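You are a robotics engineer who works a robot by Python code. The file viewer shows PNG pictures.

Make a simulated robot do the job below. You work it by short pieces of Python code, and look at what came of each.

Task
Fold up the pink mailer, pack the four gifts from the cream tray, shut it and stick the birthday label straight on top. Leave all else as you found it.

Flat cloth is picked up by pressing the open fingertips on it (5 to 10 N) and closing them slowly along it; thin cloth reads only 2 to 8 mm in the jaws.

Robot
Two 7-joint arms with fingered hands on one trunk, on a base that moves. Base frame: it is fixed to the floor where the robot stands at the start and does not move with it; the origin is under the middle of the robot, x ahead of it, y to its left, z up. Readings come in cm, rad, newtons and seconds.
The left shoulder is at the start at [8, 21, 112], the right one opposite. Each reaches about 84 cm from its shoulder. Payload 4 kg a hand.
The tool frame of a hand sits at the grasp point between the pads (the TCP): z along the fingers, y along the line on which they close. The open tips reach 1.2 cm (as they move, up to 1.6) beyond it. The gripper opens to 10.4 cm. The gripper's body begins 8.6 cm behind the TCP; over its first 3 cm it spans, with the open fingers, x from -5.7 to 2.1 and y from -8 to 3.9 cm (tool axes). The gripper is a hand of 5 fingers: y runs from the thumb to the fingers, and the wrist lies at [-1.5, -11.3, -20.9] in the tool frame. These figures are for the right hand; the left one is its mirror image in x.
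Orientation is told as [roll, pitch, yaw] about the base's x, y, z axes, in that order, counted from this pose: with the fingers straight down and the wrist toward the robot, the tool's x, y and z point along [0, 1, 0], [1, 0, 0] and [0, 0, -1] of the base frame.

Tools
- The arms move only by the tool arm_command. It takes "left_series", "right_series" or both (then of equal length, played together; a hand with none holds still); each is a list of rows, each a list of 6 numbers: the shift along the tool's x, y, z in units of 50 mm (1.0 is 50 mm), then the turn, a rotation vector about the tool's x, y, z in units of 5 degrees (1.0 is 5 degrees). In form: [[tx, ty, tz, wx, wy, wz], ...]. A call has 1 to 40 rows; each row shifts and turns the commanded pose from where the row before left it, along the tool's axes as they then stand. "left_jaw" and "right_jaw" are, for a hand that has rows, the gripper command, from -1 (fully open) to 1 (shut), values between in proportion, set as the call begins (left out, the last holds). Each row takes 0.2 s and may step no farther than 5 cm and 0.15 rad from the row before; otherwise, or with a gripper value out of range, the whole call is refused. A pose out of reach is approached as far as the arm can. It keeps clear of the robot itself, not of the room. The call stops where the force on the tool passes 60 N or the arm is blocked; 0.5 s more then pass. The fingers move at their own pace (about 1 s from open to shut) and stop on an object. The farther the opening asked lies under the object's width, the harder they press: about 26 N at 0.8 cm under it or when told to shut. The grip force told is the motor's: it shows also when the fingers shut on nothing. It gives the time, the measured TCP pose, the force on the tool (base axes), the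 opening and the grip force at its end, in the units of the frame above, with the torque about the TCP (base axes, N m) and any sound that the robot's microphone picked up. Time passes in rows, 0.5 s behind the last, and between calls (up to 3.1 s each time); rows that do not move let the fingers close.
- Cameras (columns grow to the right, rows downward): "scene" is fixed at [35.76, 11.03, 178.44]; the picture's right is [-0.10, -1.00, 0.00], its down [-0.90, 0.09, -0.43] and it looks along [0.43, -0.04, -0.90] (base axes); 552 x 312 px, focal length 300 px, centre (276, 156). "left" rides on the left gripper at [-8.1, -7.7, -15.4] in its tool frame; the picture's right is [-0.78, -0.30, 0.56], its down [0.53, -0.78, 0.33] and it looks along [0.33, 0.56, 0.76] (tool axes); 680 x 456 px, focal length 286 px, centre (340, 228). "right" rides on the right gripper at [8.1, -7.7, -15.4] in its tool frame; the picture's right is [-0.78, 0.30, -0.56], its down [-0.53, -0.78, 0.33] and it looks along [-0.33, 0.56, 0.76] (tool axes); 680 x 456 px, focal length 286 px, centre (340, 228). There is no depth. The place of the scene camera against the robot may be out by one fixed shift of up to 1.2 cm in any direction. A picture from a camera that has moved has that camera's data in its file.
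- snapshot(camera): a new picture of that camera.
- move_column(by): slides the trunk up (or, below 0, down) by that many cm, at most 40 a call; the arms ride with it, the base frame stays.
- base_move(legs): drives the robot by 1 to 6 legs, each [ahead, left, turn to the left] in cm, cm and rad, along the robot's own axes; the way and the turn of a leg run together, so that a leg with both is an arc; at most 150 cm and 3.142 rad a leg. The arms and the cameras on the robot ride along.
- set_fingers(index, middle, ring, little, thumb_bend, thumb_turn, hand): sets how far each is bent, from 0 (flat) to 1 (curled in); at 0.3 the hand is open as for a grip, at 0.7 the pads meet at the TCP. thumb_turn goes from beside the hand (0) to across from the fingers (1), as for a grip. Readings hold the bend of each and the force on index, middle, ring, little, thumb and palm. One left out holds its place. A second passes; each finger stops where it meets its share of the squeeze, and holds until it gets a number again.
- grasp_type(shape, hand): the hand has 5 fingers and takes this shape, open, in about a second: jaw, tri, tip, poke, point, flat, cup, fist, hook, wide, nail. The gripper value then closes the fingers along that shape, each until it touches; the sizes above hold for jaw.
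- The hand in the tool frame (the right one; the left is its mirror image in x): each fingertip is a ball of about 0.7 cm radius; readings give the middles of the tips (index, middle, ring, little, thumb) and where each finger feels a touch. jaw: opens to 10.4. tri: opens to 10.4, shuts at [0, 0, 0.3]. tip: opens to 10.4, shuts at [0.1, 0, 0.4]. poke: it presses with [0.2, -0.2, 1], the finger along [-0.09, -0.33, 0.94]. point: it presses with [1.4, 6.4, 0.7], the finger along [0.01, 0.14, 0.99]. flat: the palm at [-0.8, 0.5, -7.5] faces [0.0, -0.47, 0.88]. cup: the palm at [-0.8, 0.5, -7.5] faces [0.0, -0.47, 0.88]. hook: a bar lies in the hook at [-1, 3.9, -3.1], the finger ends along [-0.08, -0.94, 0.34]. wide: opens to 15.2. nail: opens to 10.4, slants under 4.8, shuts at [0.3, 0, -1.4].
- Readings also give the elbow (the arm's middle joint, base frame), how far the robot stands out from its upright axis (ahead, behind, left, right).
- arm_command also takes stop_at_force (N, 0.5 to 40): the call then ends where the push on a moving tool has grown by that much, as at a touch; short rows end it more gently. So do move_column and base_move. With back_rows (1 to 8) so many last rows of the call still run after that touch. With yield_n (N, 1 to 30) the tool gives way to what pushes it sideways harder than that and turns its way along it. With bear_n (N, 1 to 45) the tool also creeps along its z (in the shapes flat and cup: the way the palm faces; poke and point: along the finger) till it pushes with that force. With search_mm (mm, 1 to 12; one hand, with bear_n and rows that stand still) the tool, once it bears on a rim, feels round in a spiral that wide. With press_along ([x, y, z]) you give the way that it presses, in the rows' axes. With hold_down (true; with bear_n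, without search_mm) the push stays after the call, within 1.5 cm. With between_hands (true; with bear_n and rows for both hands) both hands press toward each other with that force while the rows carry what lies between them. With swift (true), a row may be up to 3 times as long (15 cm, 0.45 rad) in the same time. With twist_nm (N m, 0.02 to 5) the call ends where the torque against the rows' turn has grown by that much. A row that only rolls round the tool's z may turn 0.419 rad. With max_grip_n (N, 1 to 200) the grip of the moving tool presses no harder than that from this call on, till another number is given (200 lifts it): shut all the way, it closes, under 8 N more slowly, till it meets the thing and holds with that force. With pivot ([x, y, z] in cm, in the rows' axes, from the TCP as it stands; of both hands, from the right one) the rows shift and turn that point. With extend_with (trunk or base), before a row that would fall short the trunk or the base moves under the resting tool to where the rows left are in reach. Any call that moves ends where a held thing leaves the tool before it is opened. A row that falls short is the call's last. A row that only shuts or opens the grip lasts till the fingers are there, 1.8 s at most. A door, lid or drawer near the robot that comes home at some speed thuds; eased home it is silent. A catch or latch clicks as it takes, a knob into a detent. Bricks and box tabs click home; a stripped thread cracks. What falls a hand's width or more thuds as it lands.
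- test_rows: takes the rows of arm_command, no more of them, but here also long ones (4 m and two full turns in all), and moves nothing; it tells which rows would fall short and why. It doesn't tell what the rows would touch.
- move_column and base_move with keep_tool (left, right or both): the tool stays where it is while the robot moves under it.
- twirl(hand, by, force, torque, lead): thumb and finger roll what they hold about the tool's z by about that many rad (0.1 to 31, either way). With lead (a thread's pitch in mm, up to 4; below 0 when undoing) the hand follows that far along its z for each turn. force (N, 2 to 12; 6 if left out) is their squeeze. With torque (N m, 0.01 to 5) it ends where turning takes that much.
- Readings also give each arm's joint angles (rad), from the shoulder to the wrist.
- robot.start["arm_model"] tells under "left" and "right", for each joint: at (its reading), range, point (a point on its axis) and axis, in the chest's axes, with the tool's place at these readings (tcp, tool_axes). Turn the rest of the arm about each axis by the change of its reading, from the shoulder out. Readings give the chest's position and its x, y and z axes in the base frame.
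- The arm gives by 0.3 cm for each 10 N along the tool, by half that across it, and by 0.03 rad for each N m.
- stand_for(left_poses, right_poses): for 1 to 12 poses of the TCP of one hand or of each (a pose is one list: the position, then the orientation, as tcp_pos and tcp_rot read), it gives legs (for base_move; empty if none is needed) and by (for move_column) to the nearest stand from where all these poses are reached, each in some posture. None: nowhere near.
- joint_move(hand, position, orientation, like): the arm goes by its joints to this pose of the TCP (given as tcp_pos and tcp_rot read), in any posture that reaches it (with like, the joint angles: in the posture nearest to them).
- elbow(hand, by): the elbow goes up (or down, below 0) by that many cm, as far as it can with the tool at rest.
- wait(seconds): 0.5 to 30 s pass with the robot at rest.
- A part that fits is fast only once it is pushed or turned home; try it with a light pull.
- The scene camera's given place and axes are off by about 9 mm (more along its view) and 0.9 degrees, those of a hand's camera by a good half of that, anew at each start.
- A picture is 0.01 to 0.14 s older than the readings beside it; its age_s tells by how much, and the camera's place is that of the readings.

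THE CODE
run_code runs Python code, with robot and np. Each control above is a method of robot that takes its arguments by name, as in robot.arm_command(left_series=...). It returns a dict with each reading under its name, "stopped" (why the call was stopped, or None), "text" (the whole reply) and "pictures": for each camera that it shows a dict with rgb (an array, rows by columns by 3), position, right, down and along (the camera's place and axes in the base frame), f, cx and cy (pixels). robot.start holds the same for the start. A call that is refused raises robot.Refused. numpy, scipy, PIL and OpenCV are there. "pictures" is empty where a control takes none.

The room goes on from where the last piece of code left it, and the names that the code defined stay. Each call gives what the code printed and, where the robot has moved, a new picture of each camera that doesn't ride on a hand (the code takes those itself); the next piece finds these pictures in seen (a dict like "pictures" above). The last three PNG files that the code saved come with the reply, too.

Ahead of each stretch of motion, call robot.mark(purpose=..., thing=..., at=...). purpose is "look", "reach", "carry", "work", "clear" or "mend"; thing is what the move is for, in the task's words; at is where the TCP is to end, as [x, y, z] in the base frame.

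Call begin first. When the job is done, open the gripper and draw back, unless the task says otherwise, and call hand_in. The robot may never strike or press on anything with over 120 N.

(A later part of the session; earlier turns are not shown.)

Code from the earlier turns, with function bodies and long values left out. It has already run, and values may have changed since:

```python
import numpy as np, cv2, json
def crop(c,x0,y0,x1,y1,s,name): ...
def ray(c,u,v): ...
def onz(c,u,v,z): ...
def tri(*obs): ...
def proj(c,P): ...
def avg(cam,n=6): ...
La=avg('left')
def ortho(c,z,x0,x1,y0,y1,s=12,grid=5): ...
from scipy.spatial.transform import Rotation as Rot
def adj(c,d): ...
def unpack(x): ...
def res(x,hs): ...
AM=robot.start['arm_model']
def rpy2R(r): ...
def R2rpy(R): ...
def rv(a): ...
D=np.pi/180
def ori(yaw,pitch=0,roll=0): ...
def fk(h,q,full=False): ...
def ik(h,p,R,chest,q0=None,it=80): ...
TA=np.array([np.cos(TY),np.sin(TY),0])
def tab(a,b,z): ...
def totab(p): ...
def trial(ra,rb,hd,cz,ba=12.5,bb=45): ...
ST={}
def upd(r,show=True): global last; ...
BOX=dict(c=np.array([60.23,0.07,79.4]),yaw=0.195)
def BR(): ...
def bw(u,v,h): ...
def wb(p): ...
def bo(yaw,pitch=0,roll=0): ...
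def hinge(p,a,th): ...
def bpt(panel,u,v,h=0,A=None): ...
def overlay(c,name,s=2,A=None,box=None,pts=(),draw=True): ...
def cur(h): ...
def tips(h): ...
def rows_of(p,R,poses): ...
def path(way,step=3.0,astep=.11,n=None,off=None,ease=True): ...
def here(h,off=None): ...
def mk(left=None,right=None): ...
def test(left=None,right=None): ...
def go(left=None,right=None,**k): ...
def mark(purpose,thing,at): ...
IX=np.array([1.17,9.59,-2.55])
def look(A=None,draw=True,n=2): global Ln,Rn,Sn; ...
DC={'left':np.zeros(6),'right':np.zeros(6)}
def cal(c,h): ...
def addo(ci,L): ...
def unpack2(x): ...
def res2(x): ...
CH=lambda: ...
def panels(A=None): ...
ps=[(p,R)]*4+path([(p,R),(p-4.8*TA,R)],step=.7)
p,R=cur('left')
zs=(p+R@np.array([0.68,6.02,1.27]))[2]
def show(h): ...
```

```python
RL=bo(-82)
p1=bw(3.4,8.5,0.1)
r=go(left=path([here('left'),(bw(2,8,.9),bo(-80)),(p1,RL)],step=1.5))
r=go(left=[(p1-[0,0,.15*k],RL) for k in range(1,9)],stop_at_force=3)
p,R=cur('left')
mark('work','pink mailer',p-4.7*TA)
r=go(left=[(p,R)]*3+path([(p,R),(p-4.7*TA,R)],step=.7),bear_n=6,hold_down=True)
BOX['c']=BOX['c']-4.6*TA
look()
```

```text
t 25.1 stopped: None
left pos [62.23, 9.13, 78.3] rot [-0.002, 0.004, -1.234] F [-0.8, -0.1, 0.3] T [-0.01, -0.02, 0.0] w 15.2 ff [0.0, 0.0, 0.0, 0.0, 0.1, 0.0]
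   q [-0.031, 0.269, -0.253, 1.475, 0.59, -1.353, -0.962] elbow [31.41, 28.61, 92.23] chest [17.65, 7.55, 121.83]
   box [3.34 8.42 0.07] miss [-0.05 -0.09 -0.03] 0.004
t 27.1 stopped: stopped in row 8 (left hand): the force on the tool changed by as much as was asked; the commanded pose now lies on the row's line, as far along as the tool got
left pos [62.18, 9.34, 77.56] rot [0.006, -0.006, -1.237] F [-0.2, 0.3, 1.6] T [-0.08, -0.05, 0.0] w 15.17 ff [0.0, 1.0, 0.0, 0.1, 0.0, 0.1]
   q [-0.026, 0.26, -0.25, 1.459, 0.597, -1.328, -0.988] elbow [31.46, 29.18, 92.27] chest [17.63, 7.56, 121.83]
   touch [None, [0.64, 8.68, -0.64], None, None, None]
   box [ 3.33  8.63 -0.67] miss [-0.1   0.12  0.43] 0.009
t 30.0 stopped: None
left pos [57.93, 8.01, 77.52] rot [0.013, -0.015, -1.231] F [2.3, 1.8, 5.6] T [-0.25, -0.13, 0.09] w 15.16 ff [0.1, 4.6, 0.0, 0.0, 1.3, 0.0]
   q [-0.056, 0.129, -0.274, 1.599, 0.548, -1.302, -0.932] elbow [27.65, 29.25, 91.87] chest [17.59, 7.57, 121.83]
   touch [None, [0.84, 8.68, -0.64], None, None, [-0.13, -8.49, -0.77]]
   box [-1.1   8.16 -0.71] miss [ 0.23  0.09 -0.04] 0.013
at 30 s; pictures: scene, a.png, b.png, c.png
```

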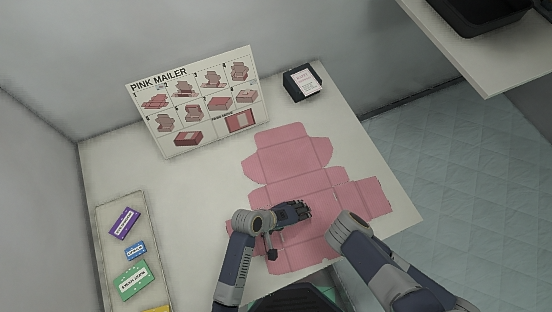

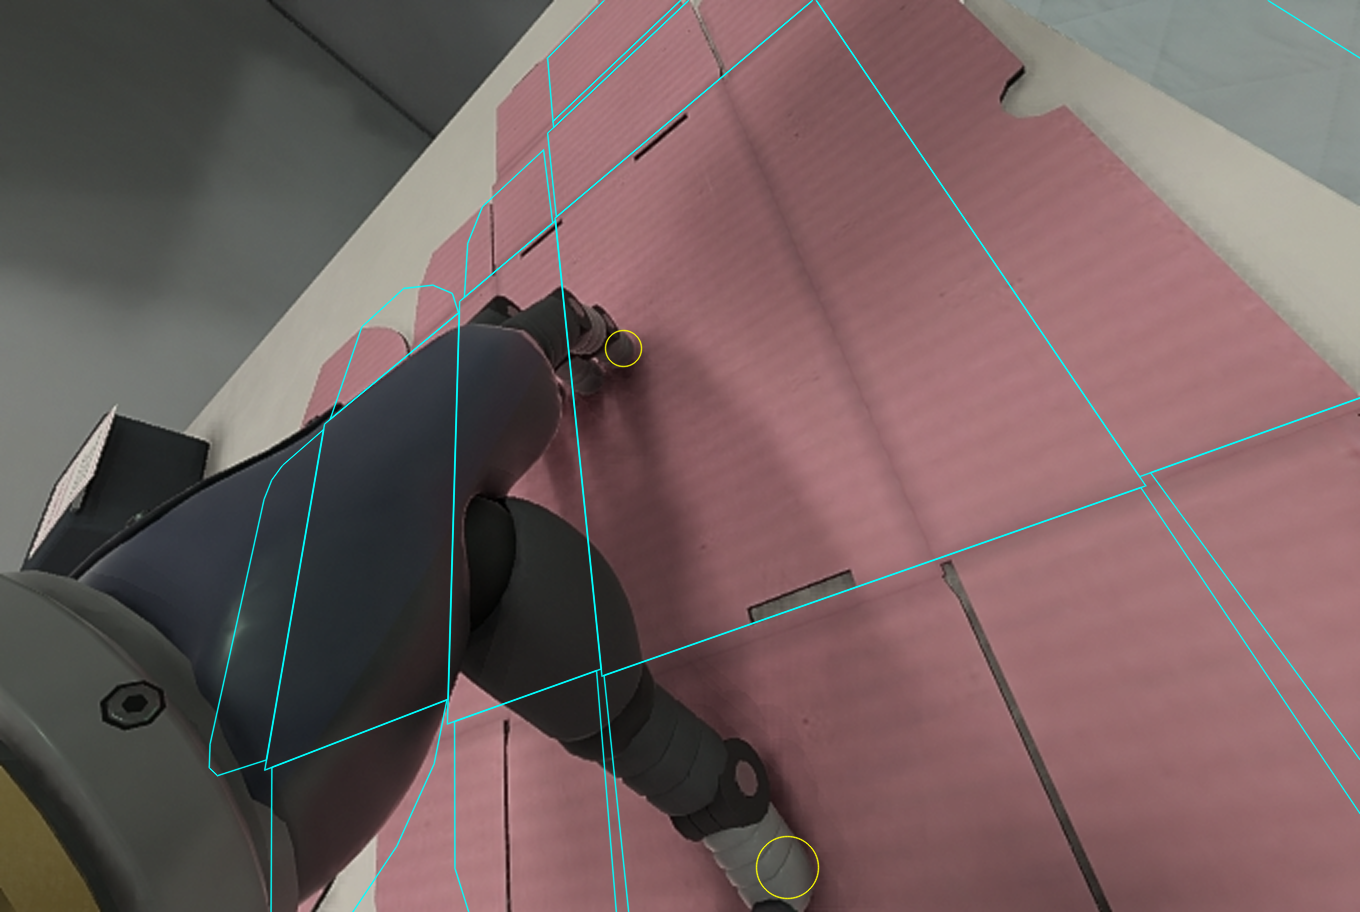

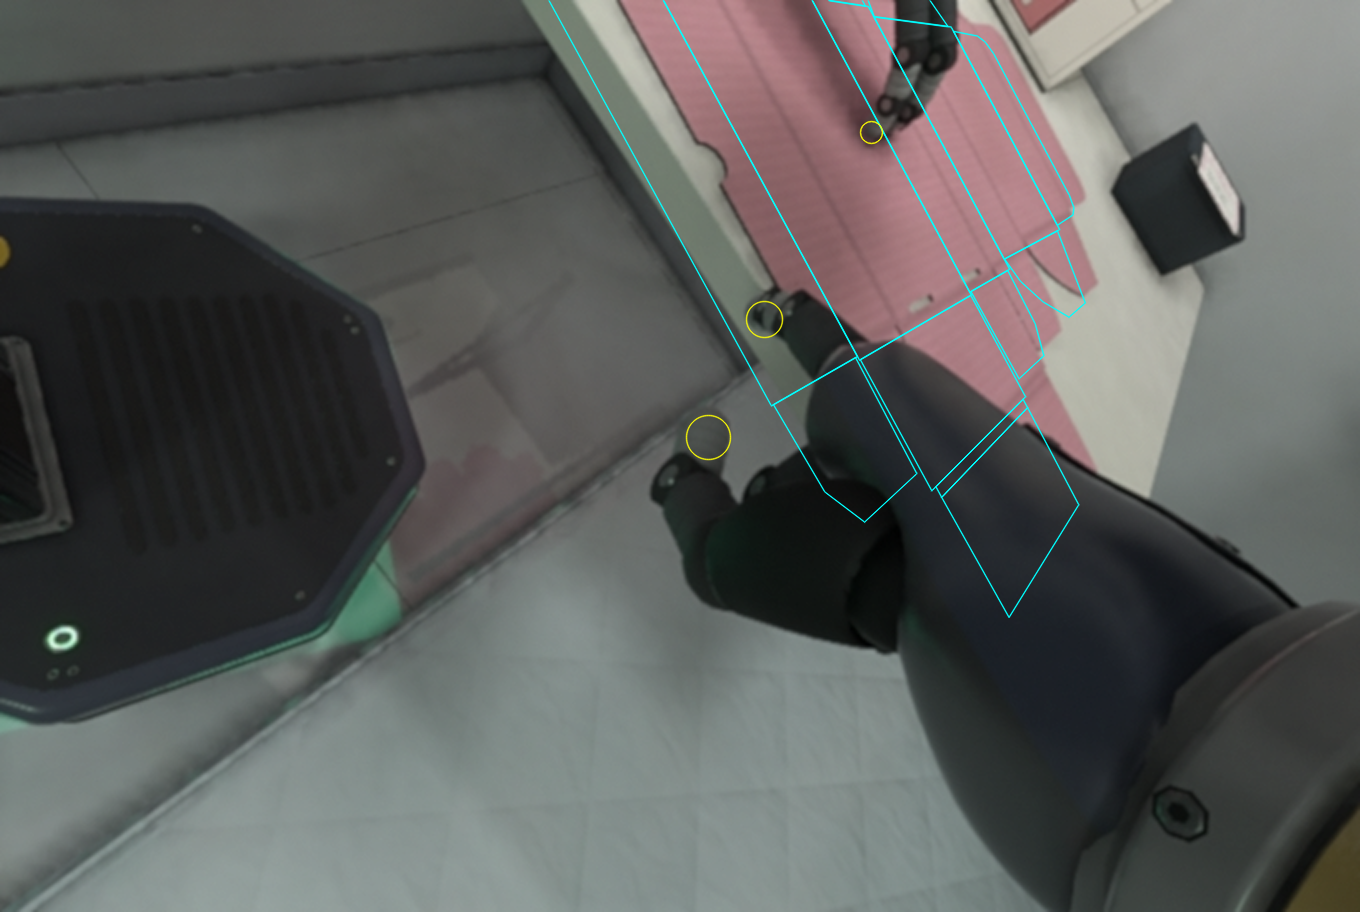

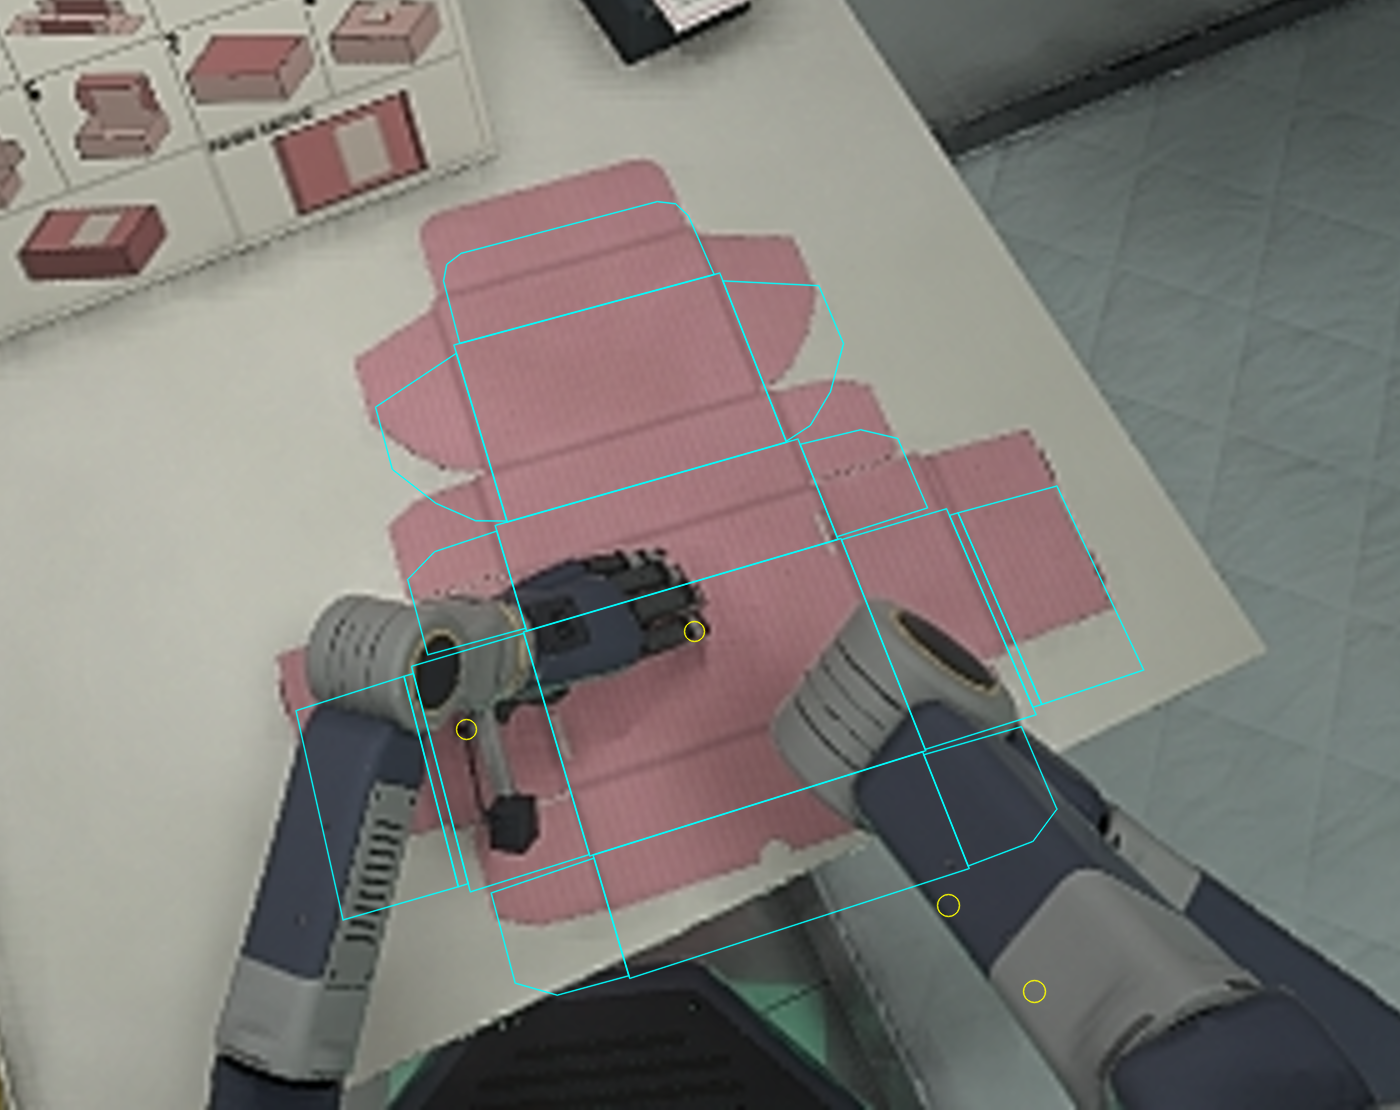

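```python
BOX['c']=BOX['c']+4.3*TA
def intool(c,Rt,pt,u,v,x):
    o,d=ray(c,u,v); o=Rt.T@(o-pt); d=Rt.T@d; return (o+d*(x-o[0])/d[0]).round(2)
pL0=np.array(robot.start['left_tcp_pos']); RL0=rpy2R(robot.start['left_tcp_rot'])
Lc=adj(La,np.r_[RL0@DC['left'][:3],RL0@DC['left'][3:]])
for n,(u,v),x_ in [('nailL',(795,845),.5),('nailR',(958,815),-.4),('nailmid',(876,830),0.06),('IPpin',(778,522),-.85),('tipsil',(962,690),-.3)]:
    print('thumb',n,intool(Lc,RL0,pL0,290+u/9,300+v/9,x_))
for n,(u,v),x_ in [('PIP',(745,452),-1.6),('DIP',(897,520),-1.4),('tip',(915,600),-.6)]:
    print('index',n,intool(Lc,RL0,pL0,230+u/9,140+v/9,x_))
print(proj(Lc,pL0+RL0@np.array([.06,-5.9,.18])),proj(Lc,pL0+RL0@np.array([-.6,5.84,.24])))
Rn=cal(avg('right',8),'right'); Ln=cal(avg('left',6),'left')
crop(Rn,420,0,490,80,14,'a.png'); crop(Ln,320,340,440,456,9,'b.png'); crop(Ln,230,130,340,220,10,'c.png')
```

```text
thumb nailL [ 0.5  -6.8  -0.57]
thumb nailR [-0.4  -6.95 -0.33]
thumb nailmid [ 0.06 -6.88 -0.43]
thumb IPpin [-0.85 -5.51 -2.14]
thumb tipsil [-0.3  -6.32  0.56]
index PIP [-1.6   3.95 -4.16]
index DIP [-1.4   4.84 -1.76]
index tip [-0.6   5.46 -0.19]
[385.23113811 371.18385237] [333.56995603 205.18833332]
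at 30 s; pictures: a.png, b.png, c.png
```

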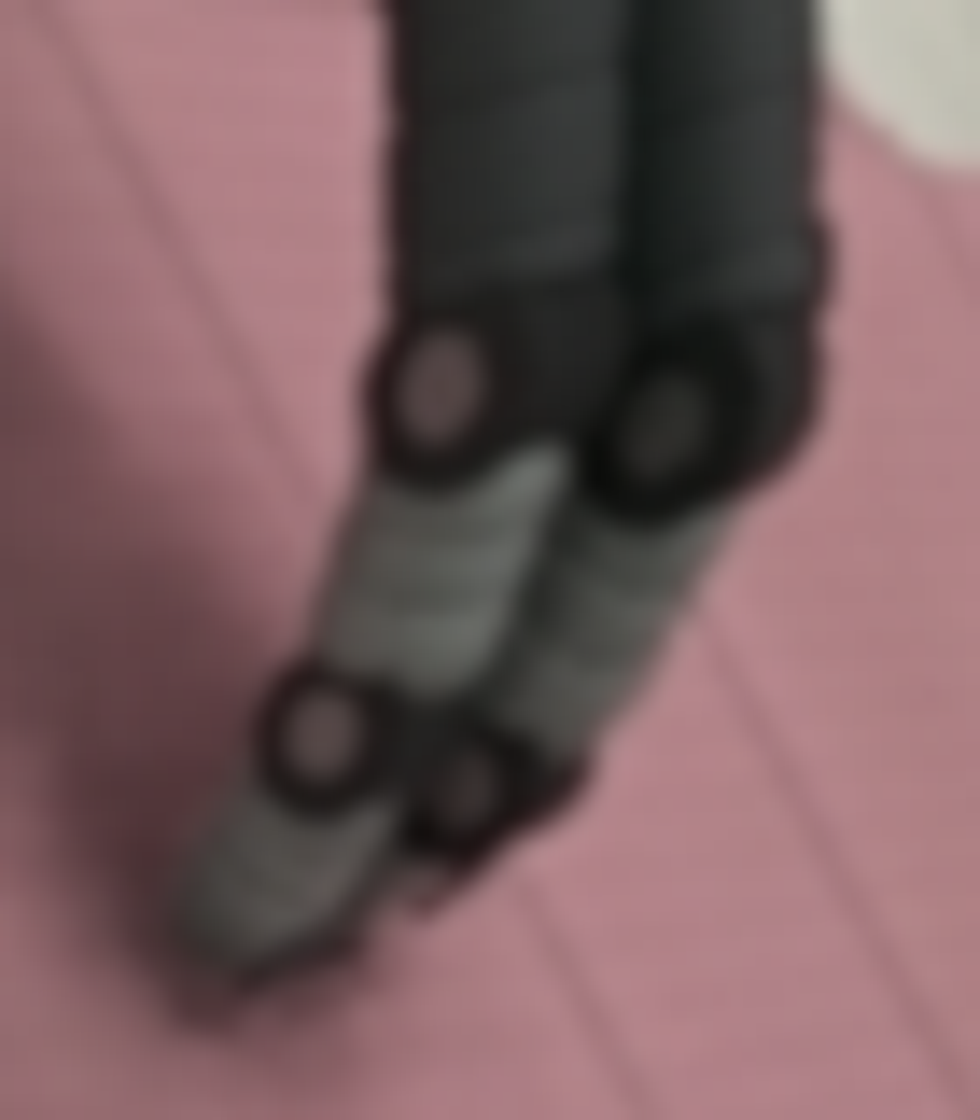

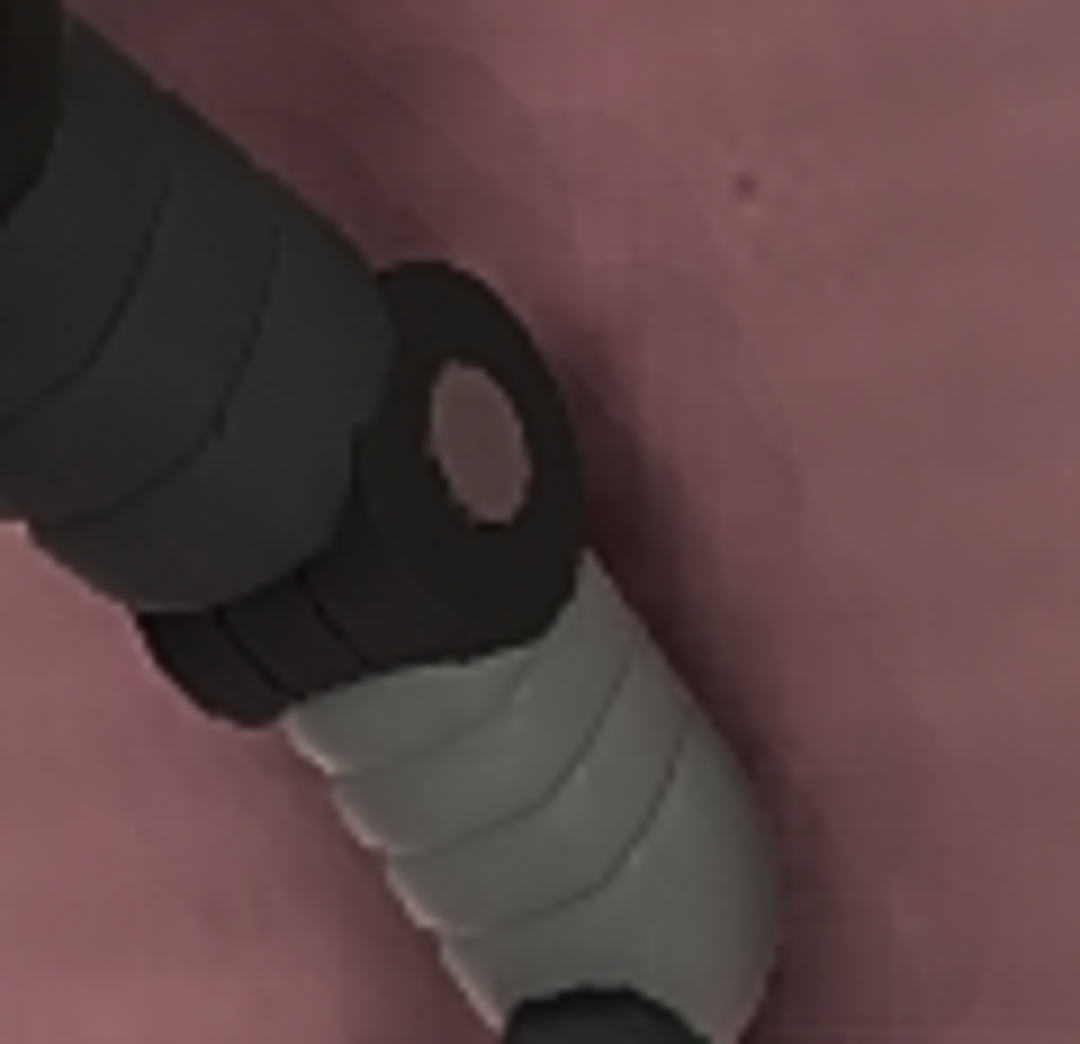

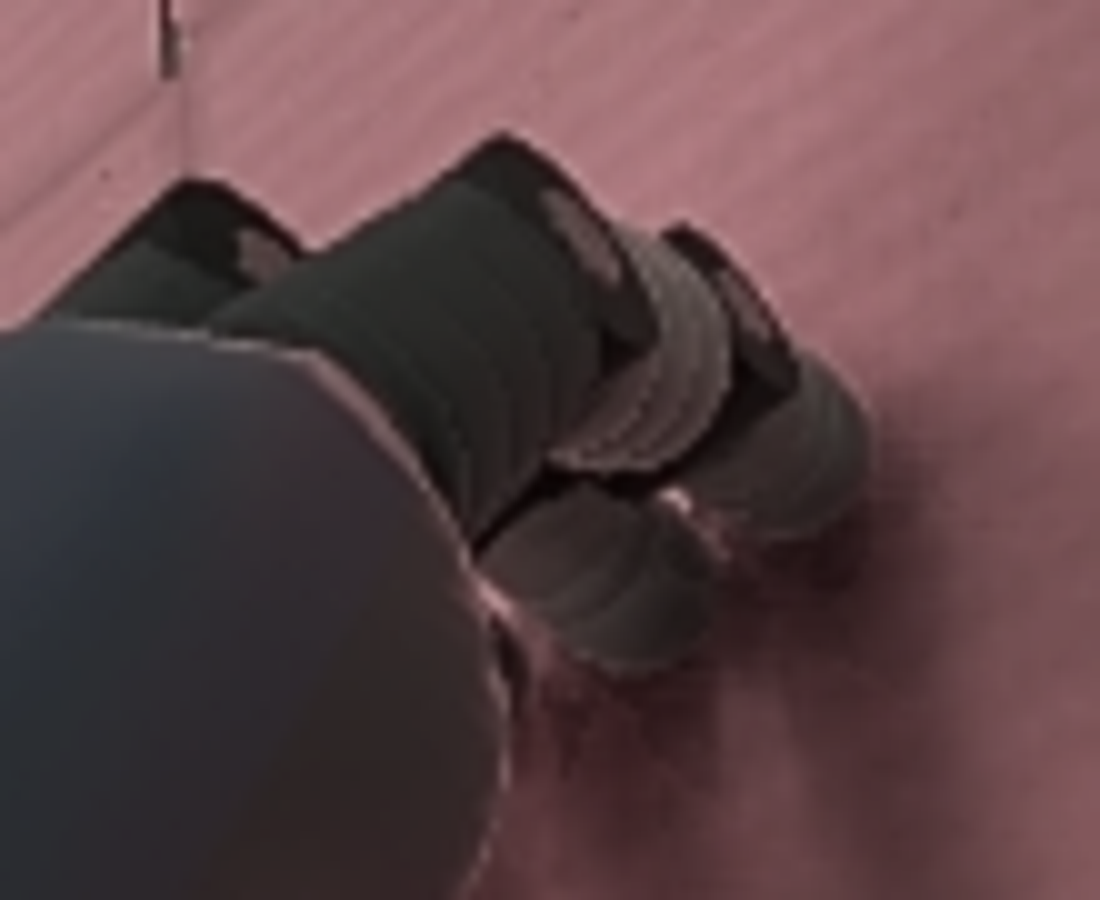

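```python
def follow(h,poses,q=None,verbose=True):
    "min-norm following of a path, to foresee joint limits"
    q=np.array(ST[h+'_joint angles'] if q is None else q,float); ch=CH(); C=rv([0,0,ch[3]]); rg=np.array(AM[h]['range']); out=[]
    for p,R in poses:
        pc=C.T@(p-np.array(ch[:3])); Rc=C.T@R
        for k in range(6):
            pp,RR_,P,A=fk(h,q,True); e=np.r_[(pc-pp)/30,Rot.from_matrix(Rc@RR_.T).as_rotvec()]
            J=np.vstack([np.cross(A,pp-P).T/30,A.T]); q=q+J.T@np.linalg.solve(J@J.T+1e-3*np.eye(6),e)
        m=np.minimum(q-rg[:,0],rg[:,1]-q); out.append((m.min(),int(m.argmin())+1,C@P[3]+np.array(ch[:3]),q.copy(),np.linalg.norm(e)*30))
    if verbose:
        i=int(np.argmin([o[0] for o in out])); print(h,'min margin %.2f joint %d at row %d; maxerr %.1f'%(out[i][0],out[i][1],i,max(o[4] for o in out)),'end q',q.round(2),'elbow',out[-1][2].round(0),'elbow zmin %.0f bmax %.0f'%(min(o[2][2] for o in out),max(totab(o[2])[1] for o in out)))
    return out
def swivel(h,p,R,q0=None,n=24):
    ch=CH(); C=rv([0,0,ch[3]]); rg=np.array(AM[h]['range']); pc=C.T@(p-np.array(ch[:3])); Rc=C.T@R
    res=[]
    for sg in(1,-1):
        q=np.array(ST[h+'_joint angles'] if q0 is None else q0,float); nprev=None
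        for i in range(n):
            for k in range(8):
                pp,RR_,P,A=fk(h,q,True); e=np.r_[(pc-pp)/30,Rot.from_matrix(Rc@RR_.T).as_rotvec()]
                J=np.vstack([np.cross(A,pp-P).T/30,A.T]); q=q+J.T@np.linalg.solve(J@J.T+1e-4*np.eye(6),e)
            m=np.minimum(q-rg[:,0],rg[:,1]-q); res.append((sg*i,m.min(),int(m.argmin())+1,C@P[3]+np.array(ch[:3]),q.copy()))
            nl=np.linalg.svd(J)[2][-1]
            if nprev is None: nl=nl*np.sign(nl[2])*sg
            elif nl@nprev<0: nl=-nl
            nprev=nl; q=q+.35*nl
    res.sort(key=lambda x:x[0])
    for s,m,j,el,q in res: print(s,'m %.2f j%d'%(m,j),el.round(0),q.round(2))
RR=bo(35,10)
pr=path([here('right',IX),(bw(-15,-5,3),bo(33,8)),(bw(-11,-3,1.2),RR)],off=IX,step=2)
test(right=pr); o=follow('right',pr)
swivel('right',*pr[-1],q0=o[-1][3],n=20)
```

```text
every row is in reach
right fingertips at the last pose, as now bent (base frame): [[50.0, -4.9, 79.4], [44.9, -13.2, 84.4], [45.9, -14.5, 85.0], [46.8, -15.3, 85.4], [45.2, -9.0, 80.7]]
right min margin 0.02 joint 7 at row 0; maxerr 0.0 end q [-0.65  1.33  2.5   2.11 -0.55 -1.42 -2.72] elbow [ 48.   5. 116.] elbow zmin 106 bmax 42
-19 m -3.00 j1 [ 29. -43. 116.] [-4.87  1.33  3.78  2.11  0.54 -0.55  0.42]
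-18 m -2.86 j1 [ 24. -42. 113.] [-4.73  1.23  3.84  2.11  0.66 -0.65  0.17]
-17 m -2.70 j1 [ 20. -40. 109.] [-4.57  1.1   3.89  2.11  0.72 -0.77 -0.06]
-16 m -2.52 j1 [ 16. -37. 106.] [-4.39  0.95  3.91  2.11  0.74 -0.91 -0.27]
-15 m -2.32 j1 [ 13. -32. 102.] [-4.19  0.8   3.91  2.11  0.73 -1.06 -0.46]
-14 m -2.10 j1 [ 11. -27.  99.] [-3.97  0.66  3.85  2.11  0.69 -1.19 -0.63]
-13 m -1.85 j1 [ 10. -22.  97.] [-3.72  0.55  3.75  2.11  0.63 -1.3  -0.78]
-12 m -1.59 j1 [ 10. -17.  96.] [-3.46  0.48  3.61  2.11  0.58 -1.38 -0.91]
-11 m -1.32 j1 [ 11. -14.  95.] [-3.19  0.43  3.44  2.11  0.52 -1.45 -1.02]
-10 m -1.06 j1 [ 12. -10.  95.] [-2.92  0.41  3.26  2.11  0.47 -1.5  -1.11]
-9 m -0.79 j1 [13. -7. 95.] [-2.65  0.4   3.07  2.11  0.41 -1.55 -1.21]
-8 m -0.52 j1 [15. -4. 95.] [-2.39  0.42  2.89  2.11  0.35 -1.59 -1.31]
-7 m -0.25 j1 [17. -1. 96.] [-2.12  0.46  2.71  2.11  0.28 -1.62 -1.43]
-6 m -0.00 j3 [20.  2. 97.] [-1.86  0.53  2.57  2.11  0.19 -1.66 -1.56]
-5 m 0.11 j3 [23.  5. 98.] [-1.62  0.63  2.46  2.11  0.08 -1.68 -1.72]
-4 m 0.17 j3 [ 28.   8. 101.] [-1.4   0.75  2.39  2.11 -0.04 -1.68 -1.91]
-3 m 0.20 j3 [ 33.  10. 104.] [-1.2   0.89  2.37  2.11 -0.18 -1.66 -2.11]
-2 m 0.18 j3 [ 38.  10. 108.] [-1.01  1.04  2.38  2.11 -0.31 -1.61 -2.32]
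-1 m 0.14 j3 [ 44.   8. 112.] [-0.83  1.19  2.43  2.11 -0.44 -1.53 -2.53]
0 m 0.07 j3 [ 48.   5. 116.] [-0.65  1.33  2.5   2.11 -0.55 -1.42 -2.72]
0 m 0.07 j3 [ 48.   5. 116.] [-0.65  1.33  2.5   2.11 -0.55 -1.42 -2.72]
1 m -0.03 j3 [ 52.   1. 120.] [-0.46  1.46  2.6   2.11 -0.63 -1.29 -2.92]
2 m -0.14 j3 [ 54.  -5. 123.] [-0.26  1.56  2.71  2.11 -0.7  -1.15 -3.1 ]
3 m -0.29 j7 [ 55. -11. 126.] [-0.06  1.64  2.84  2.11 -0.73 -1.01 -3.29]
4 m -0.48 j7 [ 55. -18. 127.] [ 0.15  1.69  2.98  2.11 -0.74 -0.87 -3.48]
5 m -0.69 j7 [ 53. -23. 128.] [ 0.35  1.71  3.12  2.11 -0.71 -0.74 -3.69]
6 m -0.91 j7 [ 51. -29. 128.] [ 0.53  1.7   3.24  2.11 -0.63 -0.62 -3.91]
7 m -1.16 j7 [ 48. -33. 127.] [ 0.69  1.68  3.35  2.11 -0.52 -0.53 -4.16]
8 m -1.42 j7 [ 45. -36. 126.] [ 0.83  1.64  3.44  2.11 -0.37 -0.47 -4.42]
9 m -1.68 j7 [ 42. -38. 125.] [ 0.94  1.6   3.52  2.11 -0.2  -0.44 -4.69]
10 m -1.95 j7 [ 40. -40. 123.] [ 1.04  1.55  3.58  2.11 -0.02 -0.43 -4.95]
11 m -2.22 j7 [ 37. -41. 122.] [ 1.15  1.5   3.64  2.11  0.16 -0.43 -5.22]
12 m -2.49 j7 [ 34. -42. 120.] [ 1.25  1.44  3.7   2.11  0.33 -0.46 -5.49]
13 m -2.76 j7 [ 30. -43. 117.] [ 1.37  1.37  3.76  2.11  0.49 -0.52 -5.76]
14 m -3.02 j7 [ 26. -43. 114.] [ 1.5   1.27  3.82  2.11  0.62 -0.6  -6.02]
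15 m -3.26 j7 [ 22. -41. 111.] [ 1.65  1.15  3.87  2.11  0.7  -0.72 -6.26]
16 m -3.48 j7 [ 17. -38. 107.] [ 1.82  1.01  3.91  2.11  0.74 -0.86 -6.48]
17 m -3.67 j7 [ 14. -34. 103.] [ 2.02  0.86  3.91  2.11  0.74 -1.   -6.68]
18 m -3.85 j7 [ 12. -29. 100.] [ 2.23  0.71  3.88  2.11  0.7  -1.14 -6.85]
19 m -4.01 j7 [ 10. -24.  98.] [ 2.47  0.59  3.8   2.11  0.65 -1.26 -7.01]
at 30 s; pictures: scene
```

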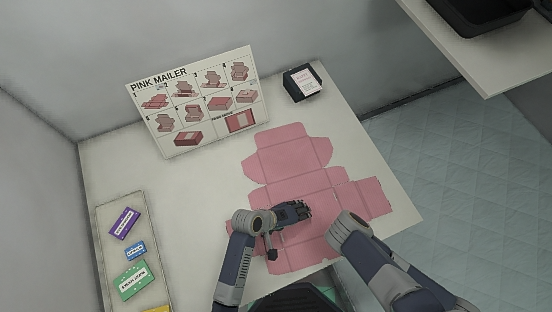

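```python
RR=bo(35,10)
tip0=bw(-16,-10,11); p0=tip0-RR@IX
q,e,m,el=ik('right',p0,RR,CH(),[0.04,-.75,.7,2.14,1.03,-1.43,-1.42]); print(q.round(2),e,m,el)
swivel('right',p0,RR,q0=q,n=14)
```

```text
[-0.73 -0.77  1.2   2.3   1.1  -1.56 -0.84] 3.035044138560749e-14 0.26532201711661063 [  8.23430197 -26.30134325 100.68683674]
-13 m -0.90 j2 [ 28. -39. 137.] [-1.72 -2.05  0.49  2.3   0.09 -0.01  1.11]
-12 m -0.90 j2 [ 28. -39. 137.] [-1.72 -2.05  0.5   2.3   0.34 -0.01  0.86]
-11 m -0.90 j2 [ 28. -39. 137.] [-1.71 -2.05  0.5   2.3   0.58 -0.01  0.61]
-10 m -0.89 j2 [ 28. -39. 137.] [-1.71 -2.05  0.5   2.3   0.83 -0.01  0.36]
-9 m -0.89 j2 [ 28. -39. 137.] [-1.7  -2.04  0.51  2.3   1.07 -0.02  0.11]
-8 m -0.88 j2 [ 27. -39. 137.] [-1.68 -2.03  0.53  2.3   1.31 -0.04 -0.14]
-7 m -0.85 j2 [ 26. -40. 136.] [-1.63 -2.    0.57  2.3   1.45 -0.09 -0.29]
-6 m -0.77 j2 [ 22. -41. 133.] [-1.5  -1.92  0.69  2.3   1.48 -0.24 -0.39]
-5 m -0.62 j2 [ 17. -41. 129.] [-1.34 -1.77  0.83  2.3   1.45 -0.45 -0.46]
-4 m -0.44 j2 [ 13. -41. 124.] [-1.2  -1.59  0.95  2.3   1.4  -0.68 -0.52]
-3 m -0.25 j2 [  9. -39. 118.] [-1.07 -1.4   1.04  2.3   1.34 -0.9  -0.59]
-2 m -0.04 j2 [  8. -35. 112.] [-0.96 -1.19  1.11  2.3   1.27 -1.13 -0.66]
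-1 m 0.17 j2 [  7. -31. 106.] [-0.85 -0.98  1.17  2.3   1.19 -1.35 -0.74]
0 m 0.27 j4 [  8. -26. 101.] [-0.73 -0.77  1.2   2.3   1.1  -1.56 -0.84]
0 m 0.27 j4 [  8. -26. 101.] [-0.73 -0.77  1.2   2.3   1.1  -1.56 -0.84]
1 m 0.26 j6 [ 11. -21.  97.] [-0.6  -0.56  1.19  2.3   0.99 -1.75 -0.95]
2 m 0.10 j6 [ 14. -17.  94.] [-0.43 -0.38  1.13  2.3   0.88 -1.91 -1.06]
3 m -0.00 j6 [ 16. -14.  93.] [-0.22 -0.26  0.99  2.3   0.78 -2.01 -1.16]
4 m -0.06 j6 [ 18. -12.  93.] [ 0.02 -0.19  0.79  2.3   0.71 -2.07 -1.24]
5 m -0.09 j6 [ 19. -11.  92.] [ 0.27 -0.16  0.57  2.3   0.65 -2.1  -1.29]
6 m -0.12 j6 [ 20. -10.  92.] [ 0.52 -0.14  0.34  2.3   0.62 -2.13 -1.33]
7 m -0.14 j6 [21. -9. 92.] [ 0.78 -0.13  0.1   2.3   0.58 -2.15 -1.36]
8 m -0.16 j6 [22. -8. 92.] [ 1.03 -0.13 -0.13  2.3   0.55 -2.16 -1.39]
9 m -0.18 j6 [23. -8. 92.] [ 1.28 -0.14 -0.37  2.3   0.51 -2.18 -1.43]
10 m -0.20 j6 [24. -7. 93.] [ 1.54 -0.16 -0.6   2.3   0.47 -2.2  -1.48]
11 m -0.22 j6 [25. -6. 93.] [ 1.79 -0.2  -0.82  2.3   0.4  -2.23 -1.54]
12 m -0.25 j6 [28. -5. 93.] [ 2.02 -0.27 -1.    2.3   0.3  -2.26 -1.65]
13 m -0.34 j1 [31. -3. 94.] [ 2.2  -0.38 -1.13  2.3   0.14 -2.28 -1.81]
at 30 s; pictures: none, as the robot has not moved
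```

```python
RR=bo(33,10); RF=bo(30,0)
way=[here('right',IX),(bw(-15,-5,3),bo(33,8)),(bw(-11,-3,.6),RR),(bw(-15.5,-3.5,.6),RR),(bw(-22,-7,1),RF),(bw(-21,-7,-1.6),RF),(bw(-18.2,-7,-1.6),RF)]
for th in range(0,150,15): way.append((bw(-12.1-6.1*np.cos(th*D),-7,6.1*np.sin(th*D)),RF))
ps=[(w[0]-w[1]@IX,w[1]) for w in way[1:]]
test(right=ps); o=follow('right',path(way,off=IX,step=2))
for x in o[::3]: print(round(x[0],2),x[1],x[2].round(0),x[3].round(2))
```

```text
right hand would fall short: row 4, 5, 6, 7 (row 4: joint 3 at its end (1 is at the shoulder); short by 7.3 cm and 0.175 rad; another posture of the arm reaches the last pose; with extend_with the robot looks for a place from which the rows are in reach)
right fingertips at the last pose, as now bent (base frame): [[53.9, -8.1, 82.5], [47.6, -16.5, 85.8], [48.4, -17.9, 86.3], [49.2, -18.8, 86.7], [48.7, -12.0, 82.7]]
right min margin -0.04 joint 3 at row 11; maxerr 0.0 end q [-0.51  1.22  2.38  2.05 -0.5  -1.67 -2.66] elbow [ 50.   2. 113.] elbow zmin 102 bmax 41
0.02 7 [ 49.  -5. 106.] [-0.31  0.95  2.42  2.15 -0.49 -1.94 -2.99]
0.08 7 [ 50.  -1. 110.] [-0.44  1.1   2.47  2.19 -0.5  -1.78 -2.92]
0.05 3 [ 49.   4. 115.] [-0.58  1.27  2.51  2.17 -0.51 -1.55 -2.8 ]
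0.01 3 [ 48.   5. 115.] [-0.63  1.3   2.55  2.13 -0.49 -1.43 -2.76]
-0.04 3 [ 48.  -1. 108.] [-0.47  1.02  2.6   2.14 -0.38 -1.77 -2.96]
-0.01 3 [ 47.  -5. 102.] [-0.32  0.8   2.58  2.   -0.33 -1.94 -3.01]
0.02 3 [ 48.  -4. 105.] [-0.36  0.92  2.55  2.02 -0.37 -1.87 -2.95]
0.09 6 [ 49.  -2. 108.] [-0.4   1.04  2.45  2.16 -0.44 -1.92 -2.87]
0.18 3 [ 50.   0. 112.] [-0.47  1.17  2.38  2.16 -0.5  -1.82 -2.75]
0.19 3 [ 50.   2. 113.] [-0.5   1.22  2.37  2.08 -0.5  -1.7  -2.67]
at 30 s; pictures: scene
```

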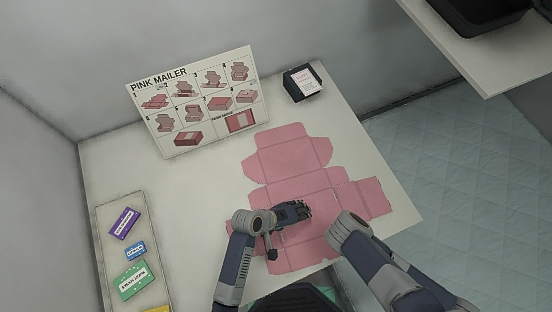

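```python
ch=(*CH()[:2],CH()[2]+12,CH()[3])
Rg=bo(10,-15); pg=bw(-13.5,-5.5,13)
for q0 in([0,-.5,0,2,0,-1,0],[-.3,-.5,.4,2,.3,-1,0]):
    q,e,m,el=ik('right',pg,Rg,ch,q0); print(q.round(2),round(e,2),round(m,2),el.round(0))
    qc=np.array(ST['right_joint angles'])
    for t in np.linspace(0,1,9):
        pp,RR_,P,A=fk('right',qc+(q-qc)*t,True); c=np.array(ch[:3])
        print('  ',(pp+c).round(0),'cam',(pp+c+RR_@[8.1,-7.7,-15.4]).round(0),'elb',(P[3]+c).round(0),'a',totab(pp+c)[0].round(0))
```

```text
[-0.18 -0.75  0.14  2.09  0.61 -0.52 -0.65] 0.0 0.4 [  4. -17. 113.]
   [ 35. -20.  92.] cam [ 24. -19. 108.] elb [ 49.  -6. 116.] a -14.0
   [ 31. -33.  93.] cam [ 24. -25. 109.] elb [ 44.  -7. 112.] a -21.0
   [ 32. -44.  98.] cam [ 27. -30. 110.] elb [ 39.  -8. 108.] a -23.0
   [ 38. -49. 103.] cam [ 31. -33. 111.] elb [ 33. -10. 105.] a -20.0
   [ 45. -49. 106.] cam [ 36. -33. 110.] elb [ 27. -11. 104.] a -12.0
   [ 53. -43. 105.] cam [ 40. -29. 108.] elb [ 20. -13. 104.] a -4.0
   [ 56. -33. 100.] cam [ 42. -22. 105.] elb [ 14. -14. 106.] a 3.0
   [ 54. -21.  94.] cam [ 39. -13. 103.] elb [  9. -16. 109.] a 5.0
   [48. -8. 91.] cam [ 35.  -4. 104.] elb [  4. -17. 113.] a 3.0
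[-0.28 -0.76  0.17  2.09  0.54 -0.49 -0.53] 0.0 0.39 [  4. -19. 113.]
   [ 35. -20.  92.] cam [ 24. -19. 108.] elb [ 49.  -6. 116.] a -14.0
   [ 31. -33.  93.] cam [ 25. -25. 109.] elb [ 44.  -6. 111.] a -21.0
   [ 32. -44.  98.] cam [ 27. -30. 110.] elb [ 39.  -8. 108.] a -23.0
   [ 38. -49. 103.] cam [ 31. -33. 111.] elb [ 33.  -9. 105.] a -20.0
   [ 46. -49. 106.] cam [ 37. -33. 110.] elb [ 26. -11. 104.] a -12.0
   [ 53. -43. 105.] cam [ 41. -29. 108.] elb [ 20. -13. 104.] a -3.0
   [ 57. -33. 100.] cam [ 43. -21. 105.] elb [ 14. -15. 106.] a 3.0
   [ 55. -20.  95.] cam [ 40. -12. 103.] elb [  9. -17. 109.] a 5.0
   [48. -8. 91.] cam [ 35.  -4. 104.] elb [  4. -19. 113.] a 3.0
at 30 s; pictures: none, as the robot has not moved
```

```python
mark('mend','pink mailer: front wall',pg)
r=upd(robot.move_column(by=12)); show('left'); show('right')
q,e,m,el=ik('right',pg,Rg,CH(),[0,-.5,0,2,0,-1,0])
try:
    r=upd(robot.joint_move(hand='right',position=[float(x) for x in pg],orientation=[float(x) for x in R2rpy(Rg)],like=[float(x) for x in q])); show('right')
except robot.Refused as ex: print('refused',ex)
look()
```

```text
t 32.0 stopped: None
left pos [57.89, 7.95, 89.17] rot [0.005, -0.002, -1.235] F [0.2, 0.1, 0.1] T [-0.01, 0.01, -0.04] w 15.17 ff [0.0, 0.0, 0.1, 0.1, 0.0, 0.0]
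   q [-0.054, 0.127, -0.279, 1.592, 0.545, -1.302, -0.932] elbow [27.23, 28.93, 103.89] chest [17.68, 7.55, 133.85]
right pos [34.93, -20.0, 91.7] rot [0.003, 0.07, 0.753] F [0.5, 0.4, 0.0] T [-0.01, 0.01, 0.02] w 5.04 ff [0.1, 0.1, 0.0, 0.1, 0.0, 0.0]
   q [-0.271, 0.897, 2.412, 2.143, -0.483, -1.991, -3.012] elbow [48.6, -5.61, 116.26] chest [17.68, 7.55, 133.85]
t 39.2 stopped: None
right pos [48.13, -7.87, 91.35] rot [0.003, -0.258, 0.373] F [0.2, -0.7, 0.7] T [0.01, 0.01, -0.02] w 5.05 ff [0.1, 0.0, 0.0, 0.0, 0.1, 0.0]
   q [-0.213, -0.759, 0.154, 2.096, 0.604, -0.515, -0.627] elbow [3.74, -17.8, 113.17] chest [17.63, 7.47, 133.85]
at 39 s; pictures: scene, a.png, b.png, c.png
```

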